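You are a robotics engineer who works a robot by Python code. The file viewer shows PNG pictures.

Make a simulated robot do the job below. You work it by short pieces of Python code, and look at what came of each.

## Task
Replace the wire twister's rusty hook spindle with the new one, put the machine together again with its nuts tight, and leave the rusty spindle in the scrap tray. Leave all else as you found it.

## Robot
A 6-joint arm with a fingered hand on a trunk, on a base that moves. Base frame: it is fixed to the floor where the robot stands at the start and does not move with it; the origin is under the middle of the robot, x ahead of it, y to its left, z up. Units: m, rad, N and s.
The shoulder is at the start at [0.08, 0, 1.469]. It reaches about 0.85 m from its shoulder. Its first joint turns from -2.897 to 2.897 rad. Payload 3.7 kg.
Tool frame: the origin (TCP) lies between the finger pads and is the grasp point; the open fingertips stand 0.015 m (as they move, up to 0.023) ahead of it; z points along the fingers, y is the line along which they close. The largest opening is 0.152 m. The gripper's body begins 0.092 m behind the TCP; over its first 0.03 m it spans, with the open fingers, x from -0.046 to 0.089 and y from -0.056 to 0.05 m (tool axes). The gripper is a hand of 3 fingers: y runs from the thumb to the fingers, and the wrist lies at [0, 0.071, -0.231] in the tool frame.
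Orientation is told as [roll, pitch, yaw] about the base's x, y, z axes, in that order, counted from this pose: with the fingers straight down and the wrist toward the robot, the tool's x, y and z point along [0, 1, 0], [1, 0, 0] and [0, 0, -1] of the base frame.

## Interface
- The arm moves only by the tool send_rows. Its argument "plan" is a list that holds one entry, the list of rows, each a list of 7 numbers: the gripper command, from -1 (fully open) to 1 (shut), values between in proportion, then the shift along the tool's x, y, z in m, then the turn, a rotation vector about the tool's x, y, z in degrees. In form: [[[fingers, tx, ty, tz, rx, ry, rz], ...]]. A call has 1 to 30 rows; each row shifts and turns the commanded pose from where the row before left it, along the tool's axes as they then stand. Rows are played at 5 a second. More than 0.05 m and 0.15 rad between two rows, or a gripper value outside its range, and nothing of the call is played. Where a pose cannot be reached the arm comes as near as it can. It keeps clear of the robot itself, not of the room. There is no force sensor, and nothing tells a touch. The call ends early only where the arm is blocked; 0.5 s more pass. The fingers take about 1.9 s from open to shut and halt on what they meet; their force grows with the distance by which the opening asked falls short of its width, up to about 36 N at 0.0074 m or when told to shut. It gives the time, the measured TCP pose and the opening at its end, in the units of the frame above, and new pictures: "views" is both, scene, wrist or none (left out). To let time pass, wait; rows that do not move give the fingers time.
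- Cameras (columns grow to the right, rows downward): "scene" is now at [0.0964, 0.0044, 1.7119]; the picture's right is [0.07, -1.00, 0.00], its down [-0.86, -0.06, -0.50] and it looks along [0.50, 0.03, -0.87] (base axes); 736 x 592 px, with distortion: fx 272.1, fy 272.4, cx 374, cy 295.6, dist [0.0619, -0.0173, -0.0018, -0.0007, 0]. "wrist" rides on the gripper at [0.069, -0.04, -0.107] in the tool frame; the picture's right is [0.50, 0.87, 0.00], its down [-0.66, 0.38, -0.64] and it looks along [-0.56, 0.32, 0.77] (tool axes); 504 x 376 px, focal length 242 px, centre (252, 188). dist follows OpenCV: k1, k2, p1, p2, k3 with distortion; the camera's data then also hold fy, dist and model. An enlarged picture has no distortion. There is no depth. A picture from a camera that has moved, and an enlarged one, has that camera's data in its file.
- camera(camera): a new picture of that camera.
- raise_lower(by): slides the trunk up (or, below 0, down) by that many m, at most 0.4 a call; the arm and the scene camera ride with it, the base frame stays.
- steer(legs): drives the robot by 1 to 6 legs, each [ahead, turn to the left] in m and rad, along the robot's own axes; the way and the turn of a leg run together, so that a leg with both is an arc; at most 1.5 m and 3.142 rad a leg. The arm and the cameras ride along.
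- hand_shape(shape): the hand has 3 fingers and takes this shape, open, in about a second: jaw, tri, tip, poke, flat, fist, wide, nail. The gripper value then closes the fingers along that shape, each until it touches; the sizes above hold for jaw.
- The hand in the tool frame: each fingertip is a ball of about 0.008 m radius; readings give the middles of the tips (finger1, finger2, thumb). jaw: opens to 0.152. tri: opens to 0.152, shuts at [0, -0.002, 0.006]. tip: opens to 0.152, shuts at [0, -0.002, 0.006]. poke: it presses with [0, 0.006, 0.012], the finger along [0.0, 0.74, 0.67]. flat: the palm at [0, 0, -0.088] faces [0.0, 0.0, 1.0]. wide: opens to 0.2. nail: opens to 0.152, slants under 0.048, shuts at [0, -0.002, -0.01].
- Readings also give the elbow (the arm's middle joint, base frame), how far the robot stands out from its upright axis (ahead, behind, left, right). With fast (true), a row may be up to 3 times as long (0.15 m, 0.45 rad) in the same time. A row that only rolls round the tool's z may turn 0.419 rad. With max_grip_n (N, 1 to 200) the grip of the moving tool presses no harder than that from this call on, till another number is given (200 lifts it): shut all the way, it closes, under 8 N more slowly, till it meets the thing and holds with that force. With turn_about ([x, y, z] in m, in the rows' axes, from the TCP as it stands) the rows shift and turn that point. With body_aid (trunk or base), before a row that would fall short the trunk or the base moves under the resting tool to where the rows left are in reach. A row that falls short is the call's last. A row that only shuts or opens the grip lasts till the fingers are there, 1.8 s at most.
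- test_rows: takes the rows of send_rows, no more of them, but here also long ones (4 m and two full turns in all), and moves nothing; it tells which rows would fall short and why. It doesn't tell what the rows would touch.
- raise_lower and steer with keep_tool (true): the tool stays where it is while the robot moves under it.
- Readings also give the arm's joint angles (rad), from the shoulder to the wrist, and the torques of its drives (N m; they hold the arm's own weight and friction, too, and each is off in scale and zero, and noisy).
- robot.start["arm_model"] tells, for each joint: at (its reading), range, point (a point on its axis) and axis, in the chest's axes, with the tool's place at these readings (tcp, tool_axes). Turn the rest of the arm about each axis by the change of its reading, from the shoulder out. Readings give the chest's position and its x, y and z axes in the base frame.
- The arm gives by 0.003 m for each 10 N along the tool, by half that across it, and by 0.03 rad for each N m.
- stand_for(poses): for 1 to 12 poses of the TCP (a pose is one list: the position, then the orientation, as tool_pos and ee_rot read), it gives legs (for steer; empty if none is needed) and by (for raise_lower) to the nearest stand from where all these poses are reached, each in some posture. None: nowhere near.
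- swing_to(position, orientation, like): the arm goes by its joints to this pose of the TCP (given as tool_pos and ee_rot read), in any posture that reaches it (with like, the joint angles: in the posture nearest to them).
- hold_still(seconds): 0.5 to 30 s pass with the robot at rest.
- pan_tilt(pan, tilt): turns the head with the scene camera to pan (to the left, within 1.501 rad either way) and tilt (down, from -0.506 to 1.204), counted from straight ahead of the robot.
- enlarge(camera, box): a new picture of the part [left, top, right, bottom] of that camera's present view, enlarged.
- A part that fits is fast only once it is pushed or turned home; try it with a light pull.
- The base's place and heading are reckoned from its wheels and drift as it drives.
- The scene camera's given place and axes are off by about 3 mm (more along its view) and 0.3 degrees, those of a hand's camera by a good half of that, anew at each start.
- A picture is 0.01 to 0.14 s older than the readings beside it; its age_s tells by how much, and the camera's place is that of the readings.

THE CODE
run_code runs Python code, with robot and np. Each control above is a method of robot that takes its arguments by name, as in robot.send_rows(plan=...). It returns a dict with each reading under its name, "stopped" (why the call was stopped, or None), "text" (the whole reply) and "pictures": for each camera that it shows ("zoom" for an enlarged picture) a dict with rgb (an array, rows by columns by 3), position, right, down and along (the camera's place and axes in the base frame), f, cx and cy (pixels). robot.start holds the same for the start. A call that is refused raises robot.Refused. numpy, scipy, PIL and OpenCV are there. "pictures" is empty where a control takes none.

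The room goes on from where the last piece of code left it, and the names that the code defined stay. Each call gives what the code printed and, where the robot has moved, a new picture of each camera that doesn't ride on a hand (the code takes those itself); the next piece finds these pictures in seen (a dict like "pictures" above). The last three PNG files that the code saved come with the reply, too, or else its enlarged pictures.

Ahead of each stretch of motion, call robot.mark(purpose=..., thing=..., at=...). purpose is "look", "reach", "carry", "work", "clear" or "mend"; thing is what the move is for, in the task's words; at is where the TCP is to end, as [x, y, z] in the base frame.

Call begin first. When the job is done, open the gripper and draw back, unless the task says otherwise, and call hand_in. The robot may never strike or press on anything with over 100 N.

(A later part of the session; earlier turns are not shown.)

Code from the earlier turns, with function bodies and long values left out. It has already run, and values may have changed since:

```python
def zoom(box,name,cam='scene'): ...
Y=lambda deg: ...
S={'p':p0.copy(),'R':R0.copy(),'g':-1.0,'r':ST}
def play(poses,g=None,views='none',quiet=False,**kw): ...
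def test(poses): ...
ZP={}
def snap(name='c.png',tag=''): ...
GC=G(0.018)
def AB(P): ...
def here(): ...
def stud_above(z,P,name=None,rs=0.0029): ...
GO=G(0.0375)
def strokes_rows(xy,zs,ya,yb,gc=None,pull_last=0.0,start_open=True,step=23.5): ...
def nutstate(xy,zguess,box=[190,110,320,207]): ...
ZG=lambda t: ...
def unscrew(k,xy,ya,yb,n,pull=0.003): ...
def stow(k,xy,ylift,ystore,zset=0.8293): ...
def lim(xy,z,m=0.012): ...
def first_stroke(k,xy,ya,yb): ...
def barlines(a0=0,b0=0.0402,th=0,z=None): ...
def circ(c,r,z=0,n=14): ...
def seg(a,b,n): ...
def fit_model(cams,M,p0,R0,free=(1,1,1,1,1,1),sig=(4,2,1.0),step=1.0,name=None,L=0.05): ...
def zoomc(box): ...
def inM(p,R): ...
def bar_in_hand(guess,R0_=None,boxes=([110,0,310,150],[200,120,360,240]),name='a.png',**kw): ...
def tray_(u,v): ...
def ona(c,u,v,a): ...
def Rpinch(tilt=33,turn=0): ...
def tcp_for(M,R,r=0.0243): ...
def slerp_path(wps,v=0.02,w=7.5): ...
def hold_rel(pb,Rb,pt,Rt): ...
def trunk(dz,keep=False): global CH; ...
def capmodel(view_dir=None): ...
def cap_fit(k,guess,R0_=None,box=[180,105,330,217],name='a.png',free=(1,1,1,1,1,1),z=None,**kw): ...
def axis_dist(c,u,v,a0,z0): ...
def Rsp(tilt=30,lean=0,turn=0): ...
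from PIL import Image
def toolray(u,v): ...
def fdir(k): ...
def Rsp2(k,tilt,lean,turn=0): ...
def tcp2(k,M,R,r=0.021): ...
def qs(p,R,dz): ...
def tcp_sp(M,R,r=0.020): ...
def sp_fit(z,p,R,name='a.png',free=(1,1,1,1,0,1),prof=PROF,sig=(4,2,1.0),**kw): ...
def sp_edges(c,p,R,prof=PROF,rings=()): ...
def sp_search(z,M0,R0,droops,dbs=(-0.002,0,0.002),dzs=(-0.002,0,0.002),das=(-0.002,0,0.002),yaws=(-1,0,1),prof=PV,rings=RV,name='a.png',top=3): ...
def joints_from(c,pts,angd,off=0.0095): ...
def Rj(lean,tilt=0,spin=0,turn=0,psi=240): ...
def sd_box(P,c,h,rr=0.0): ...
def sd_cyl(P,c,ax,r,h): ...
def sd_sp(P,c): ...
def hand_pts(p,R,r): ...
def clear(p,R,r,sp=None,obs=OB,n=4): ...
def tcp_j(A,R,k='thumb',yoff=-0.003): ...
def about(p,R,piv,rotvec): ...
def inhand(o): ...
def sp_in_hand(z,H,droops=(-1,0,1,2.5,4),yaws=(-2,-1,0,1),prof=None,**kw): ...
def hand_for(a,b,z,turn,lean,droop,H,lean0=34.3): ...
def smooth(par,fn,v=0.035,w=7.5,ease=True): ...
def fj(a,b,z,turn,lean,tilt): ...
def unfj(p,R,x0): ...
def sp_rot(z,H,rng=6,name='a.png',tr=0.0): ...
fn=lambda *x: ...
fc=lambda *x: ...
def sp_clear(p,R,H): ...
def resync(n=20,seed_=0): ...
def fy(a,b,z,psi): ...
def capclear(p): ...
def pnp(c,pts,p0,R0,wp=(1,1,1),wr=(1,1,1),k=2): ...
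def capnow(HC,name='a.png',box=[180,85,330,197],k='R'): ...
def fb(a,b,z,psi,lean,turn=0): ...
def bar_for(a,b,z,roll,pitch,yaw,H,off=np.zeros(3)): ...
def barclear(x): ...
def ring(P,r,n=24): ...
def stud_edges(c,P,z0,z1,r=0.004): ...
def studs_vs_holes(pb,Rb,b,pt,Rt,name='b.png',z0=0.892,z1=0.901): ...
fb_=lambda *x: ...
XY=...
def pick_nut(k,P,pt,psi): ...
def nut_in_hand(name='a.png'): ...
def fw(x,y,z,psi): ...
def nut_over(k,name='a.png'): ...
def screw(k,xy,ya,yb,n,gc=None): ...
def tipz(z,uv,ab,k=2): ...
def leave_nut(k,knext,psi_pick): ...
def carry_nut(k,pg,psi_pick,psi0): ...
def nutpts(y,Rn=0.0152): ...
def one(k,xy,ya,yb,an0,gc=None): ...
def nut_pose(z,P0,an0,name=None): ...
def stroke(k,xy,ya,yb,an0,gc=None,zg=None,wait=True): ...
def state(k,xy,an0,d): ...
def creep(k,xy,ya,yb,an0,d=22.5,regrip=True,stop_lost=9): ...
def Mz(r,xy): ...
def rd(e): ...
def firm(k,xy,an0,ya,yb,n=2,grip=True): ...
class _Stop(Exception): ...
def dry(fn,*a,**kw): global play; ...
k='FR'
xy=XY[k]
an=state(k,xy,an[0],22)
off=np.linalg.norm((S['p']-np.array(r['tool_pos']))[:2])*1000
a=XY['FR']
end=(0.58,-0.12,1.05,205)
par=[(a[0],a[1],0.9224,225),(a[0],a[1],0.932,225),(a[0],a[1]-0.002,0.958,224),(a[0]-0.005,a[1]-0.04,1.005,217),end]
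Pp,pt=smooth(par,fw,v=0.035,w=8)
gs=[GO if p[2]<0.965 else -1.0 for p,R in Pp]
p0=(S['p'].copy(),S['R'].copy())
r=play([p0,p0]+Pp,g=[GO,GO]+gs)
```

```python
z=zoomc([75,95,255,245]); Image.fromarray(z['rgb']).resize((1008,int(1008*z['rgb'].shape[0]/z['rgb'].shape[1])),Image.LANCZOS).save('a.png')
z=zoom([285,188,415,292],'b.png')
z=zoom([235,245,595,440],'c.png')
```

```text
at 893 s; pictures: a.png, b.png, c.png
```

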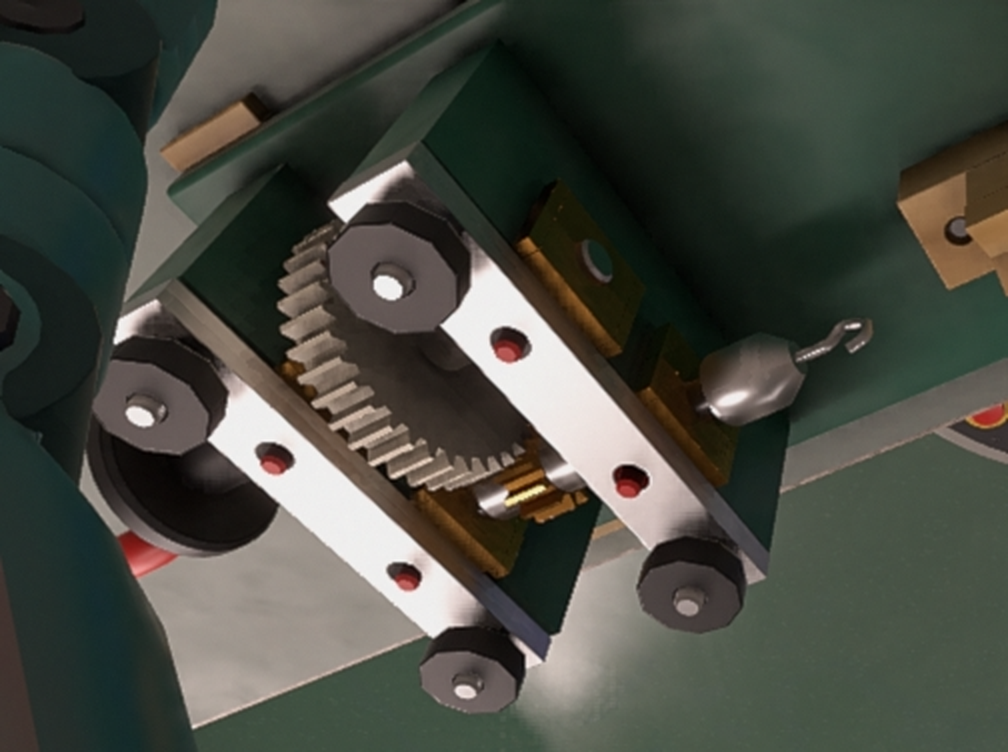

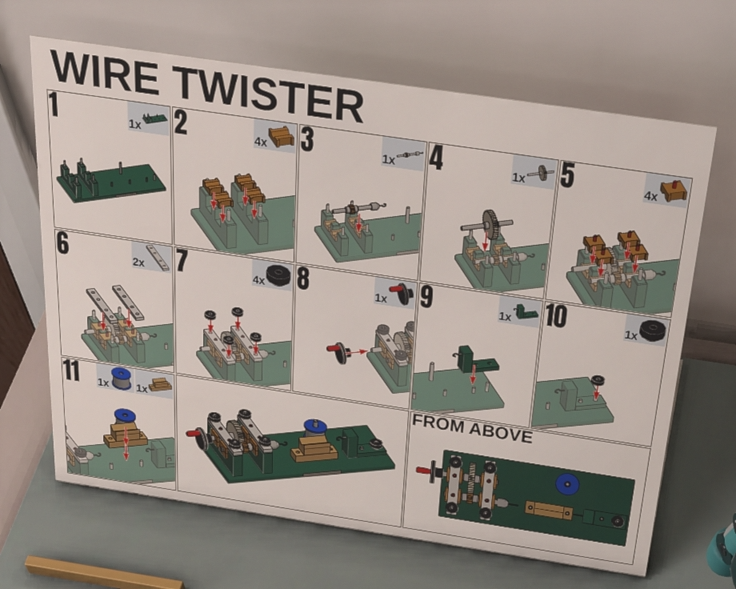

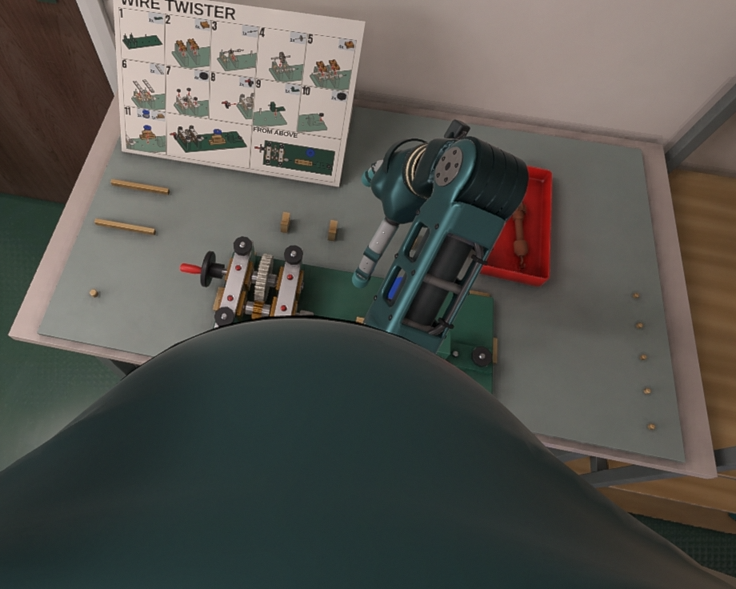

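```python
s0=robot.start['pictures']['scene']['rgb']
Image.fromarray(s0).resize((1104,888),Image.LANCZOS).save('a.png')
print([k_ for k_ in ZP][:40])
z=zoom([455,270,525,345],'b.png')
```

```text
['a1', 'a2', 'b1', 'b2', 'b3', 'c1', 'c2', 'c3', 'c4', 'd1', 'e1', 'e2', 'e3', 'e4', 'e5', 'e6', 'e7', 'e8', 'e9', 'e10', 'e11', 'f1', 'g1', 'h1', 'k1', 'm1', 'm2', 'm3', 'm4', 'm5', 'm6', 'm7', 'm8', 'm9', 'm10', 'n1', 'n2', 'o1', 'o2', 'o3']
at 893 s; pictures: a.png, b.png
```

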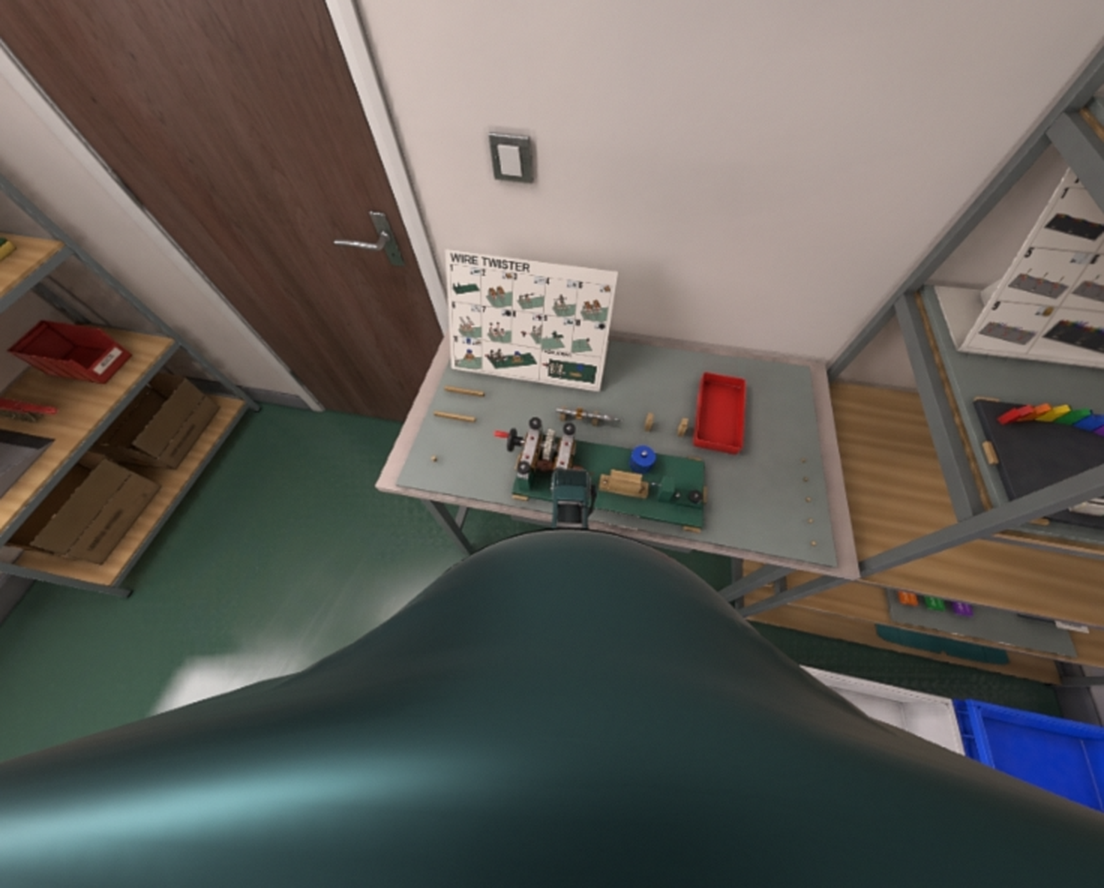

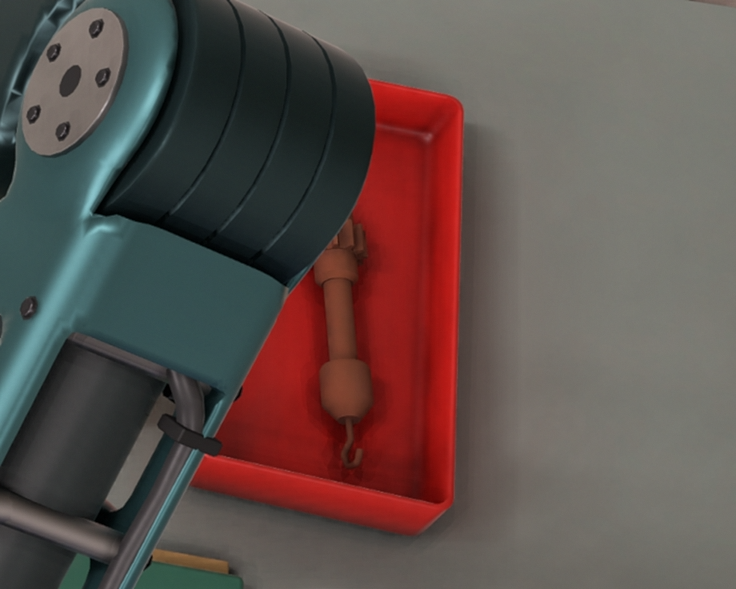

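Request:
hand_in()

```text
Handed in.
```

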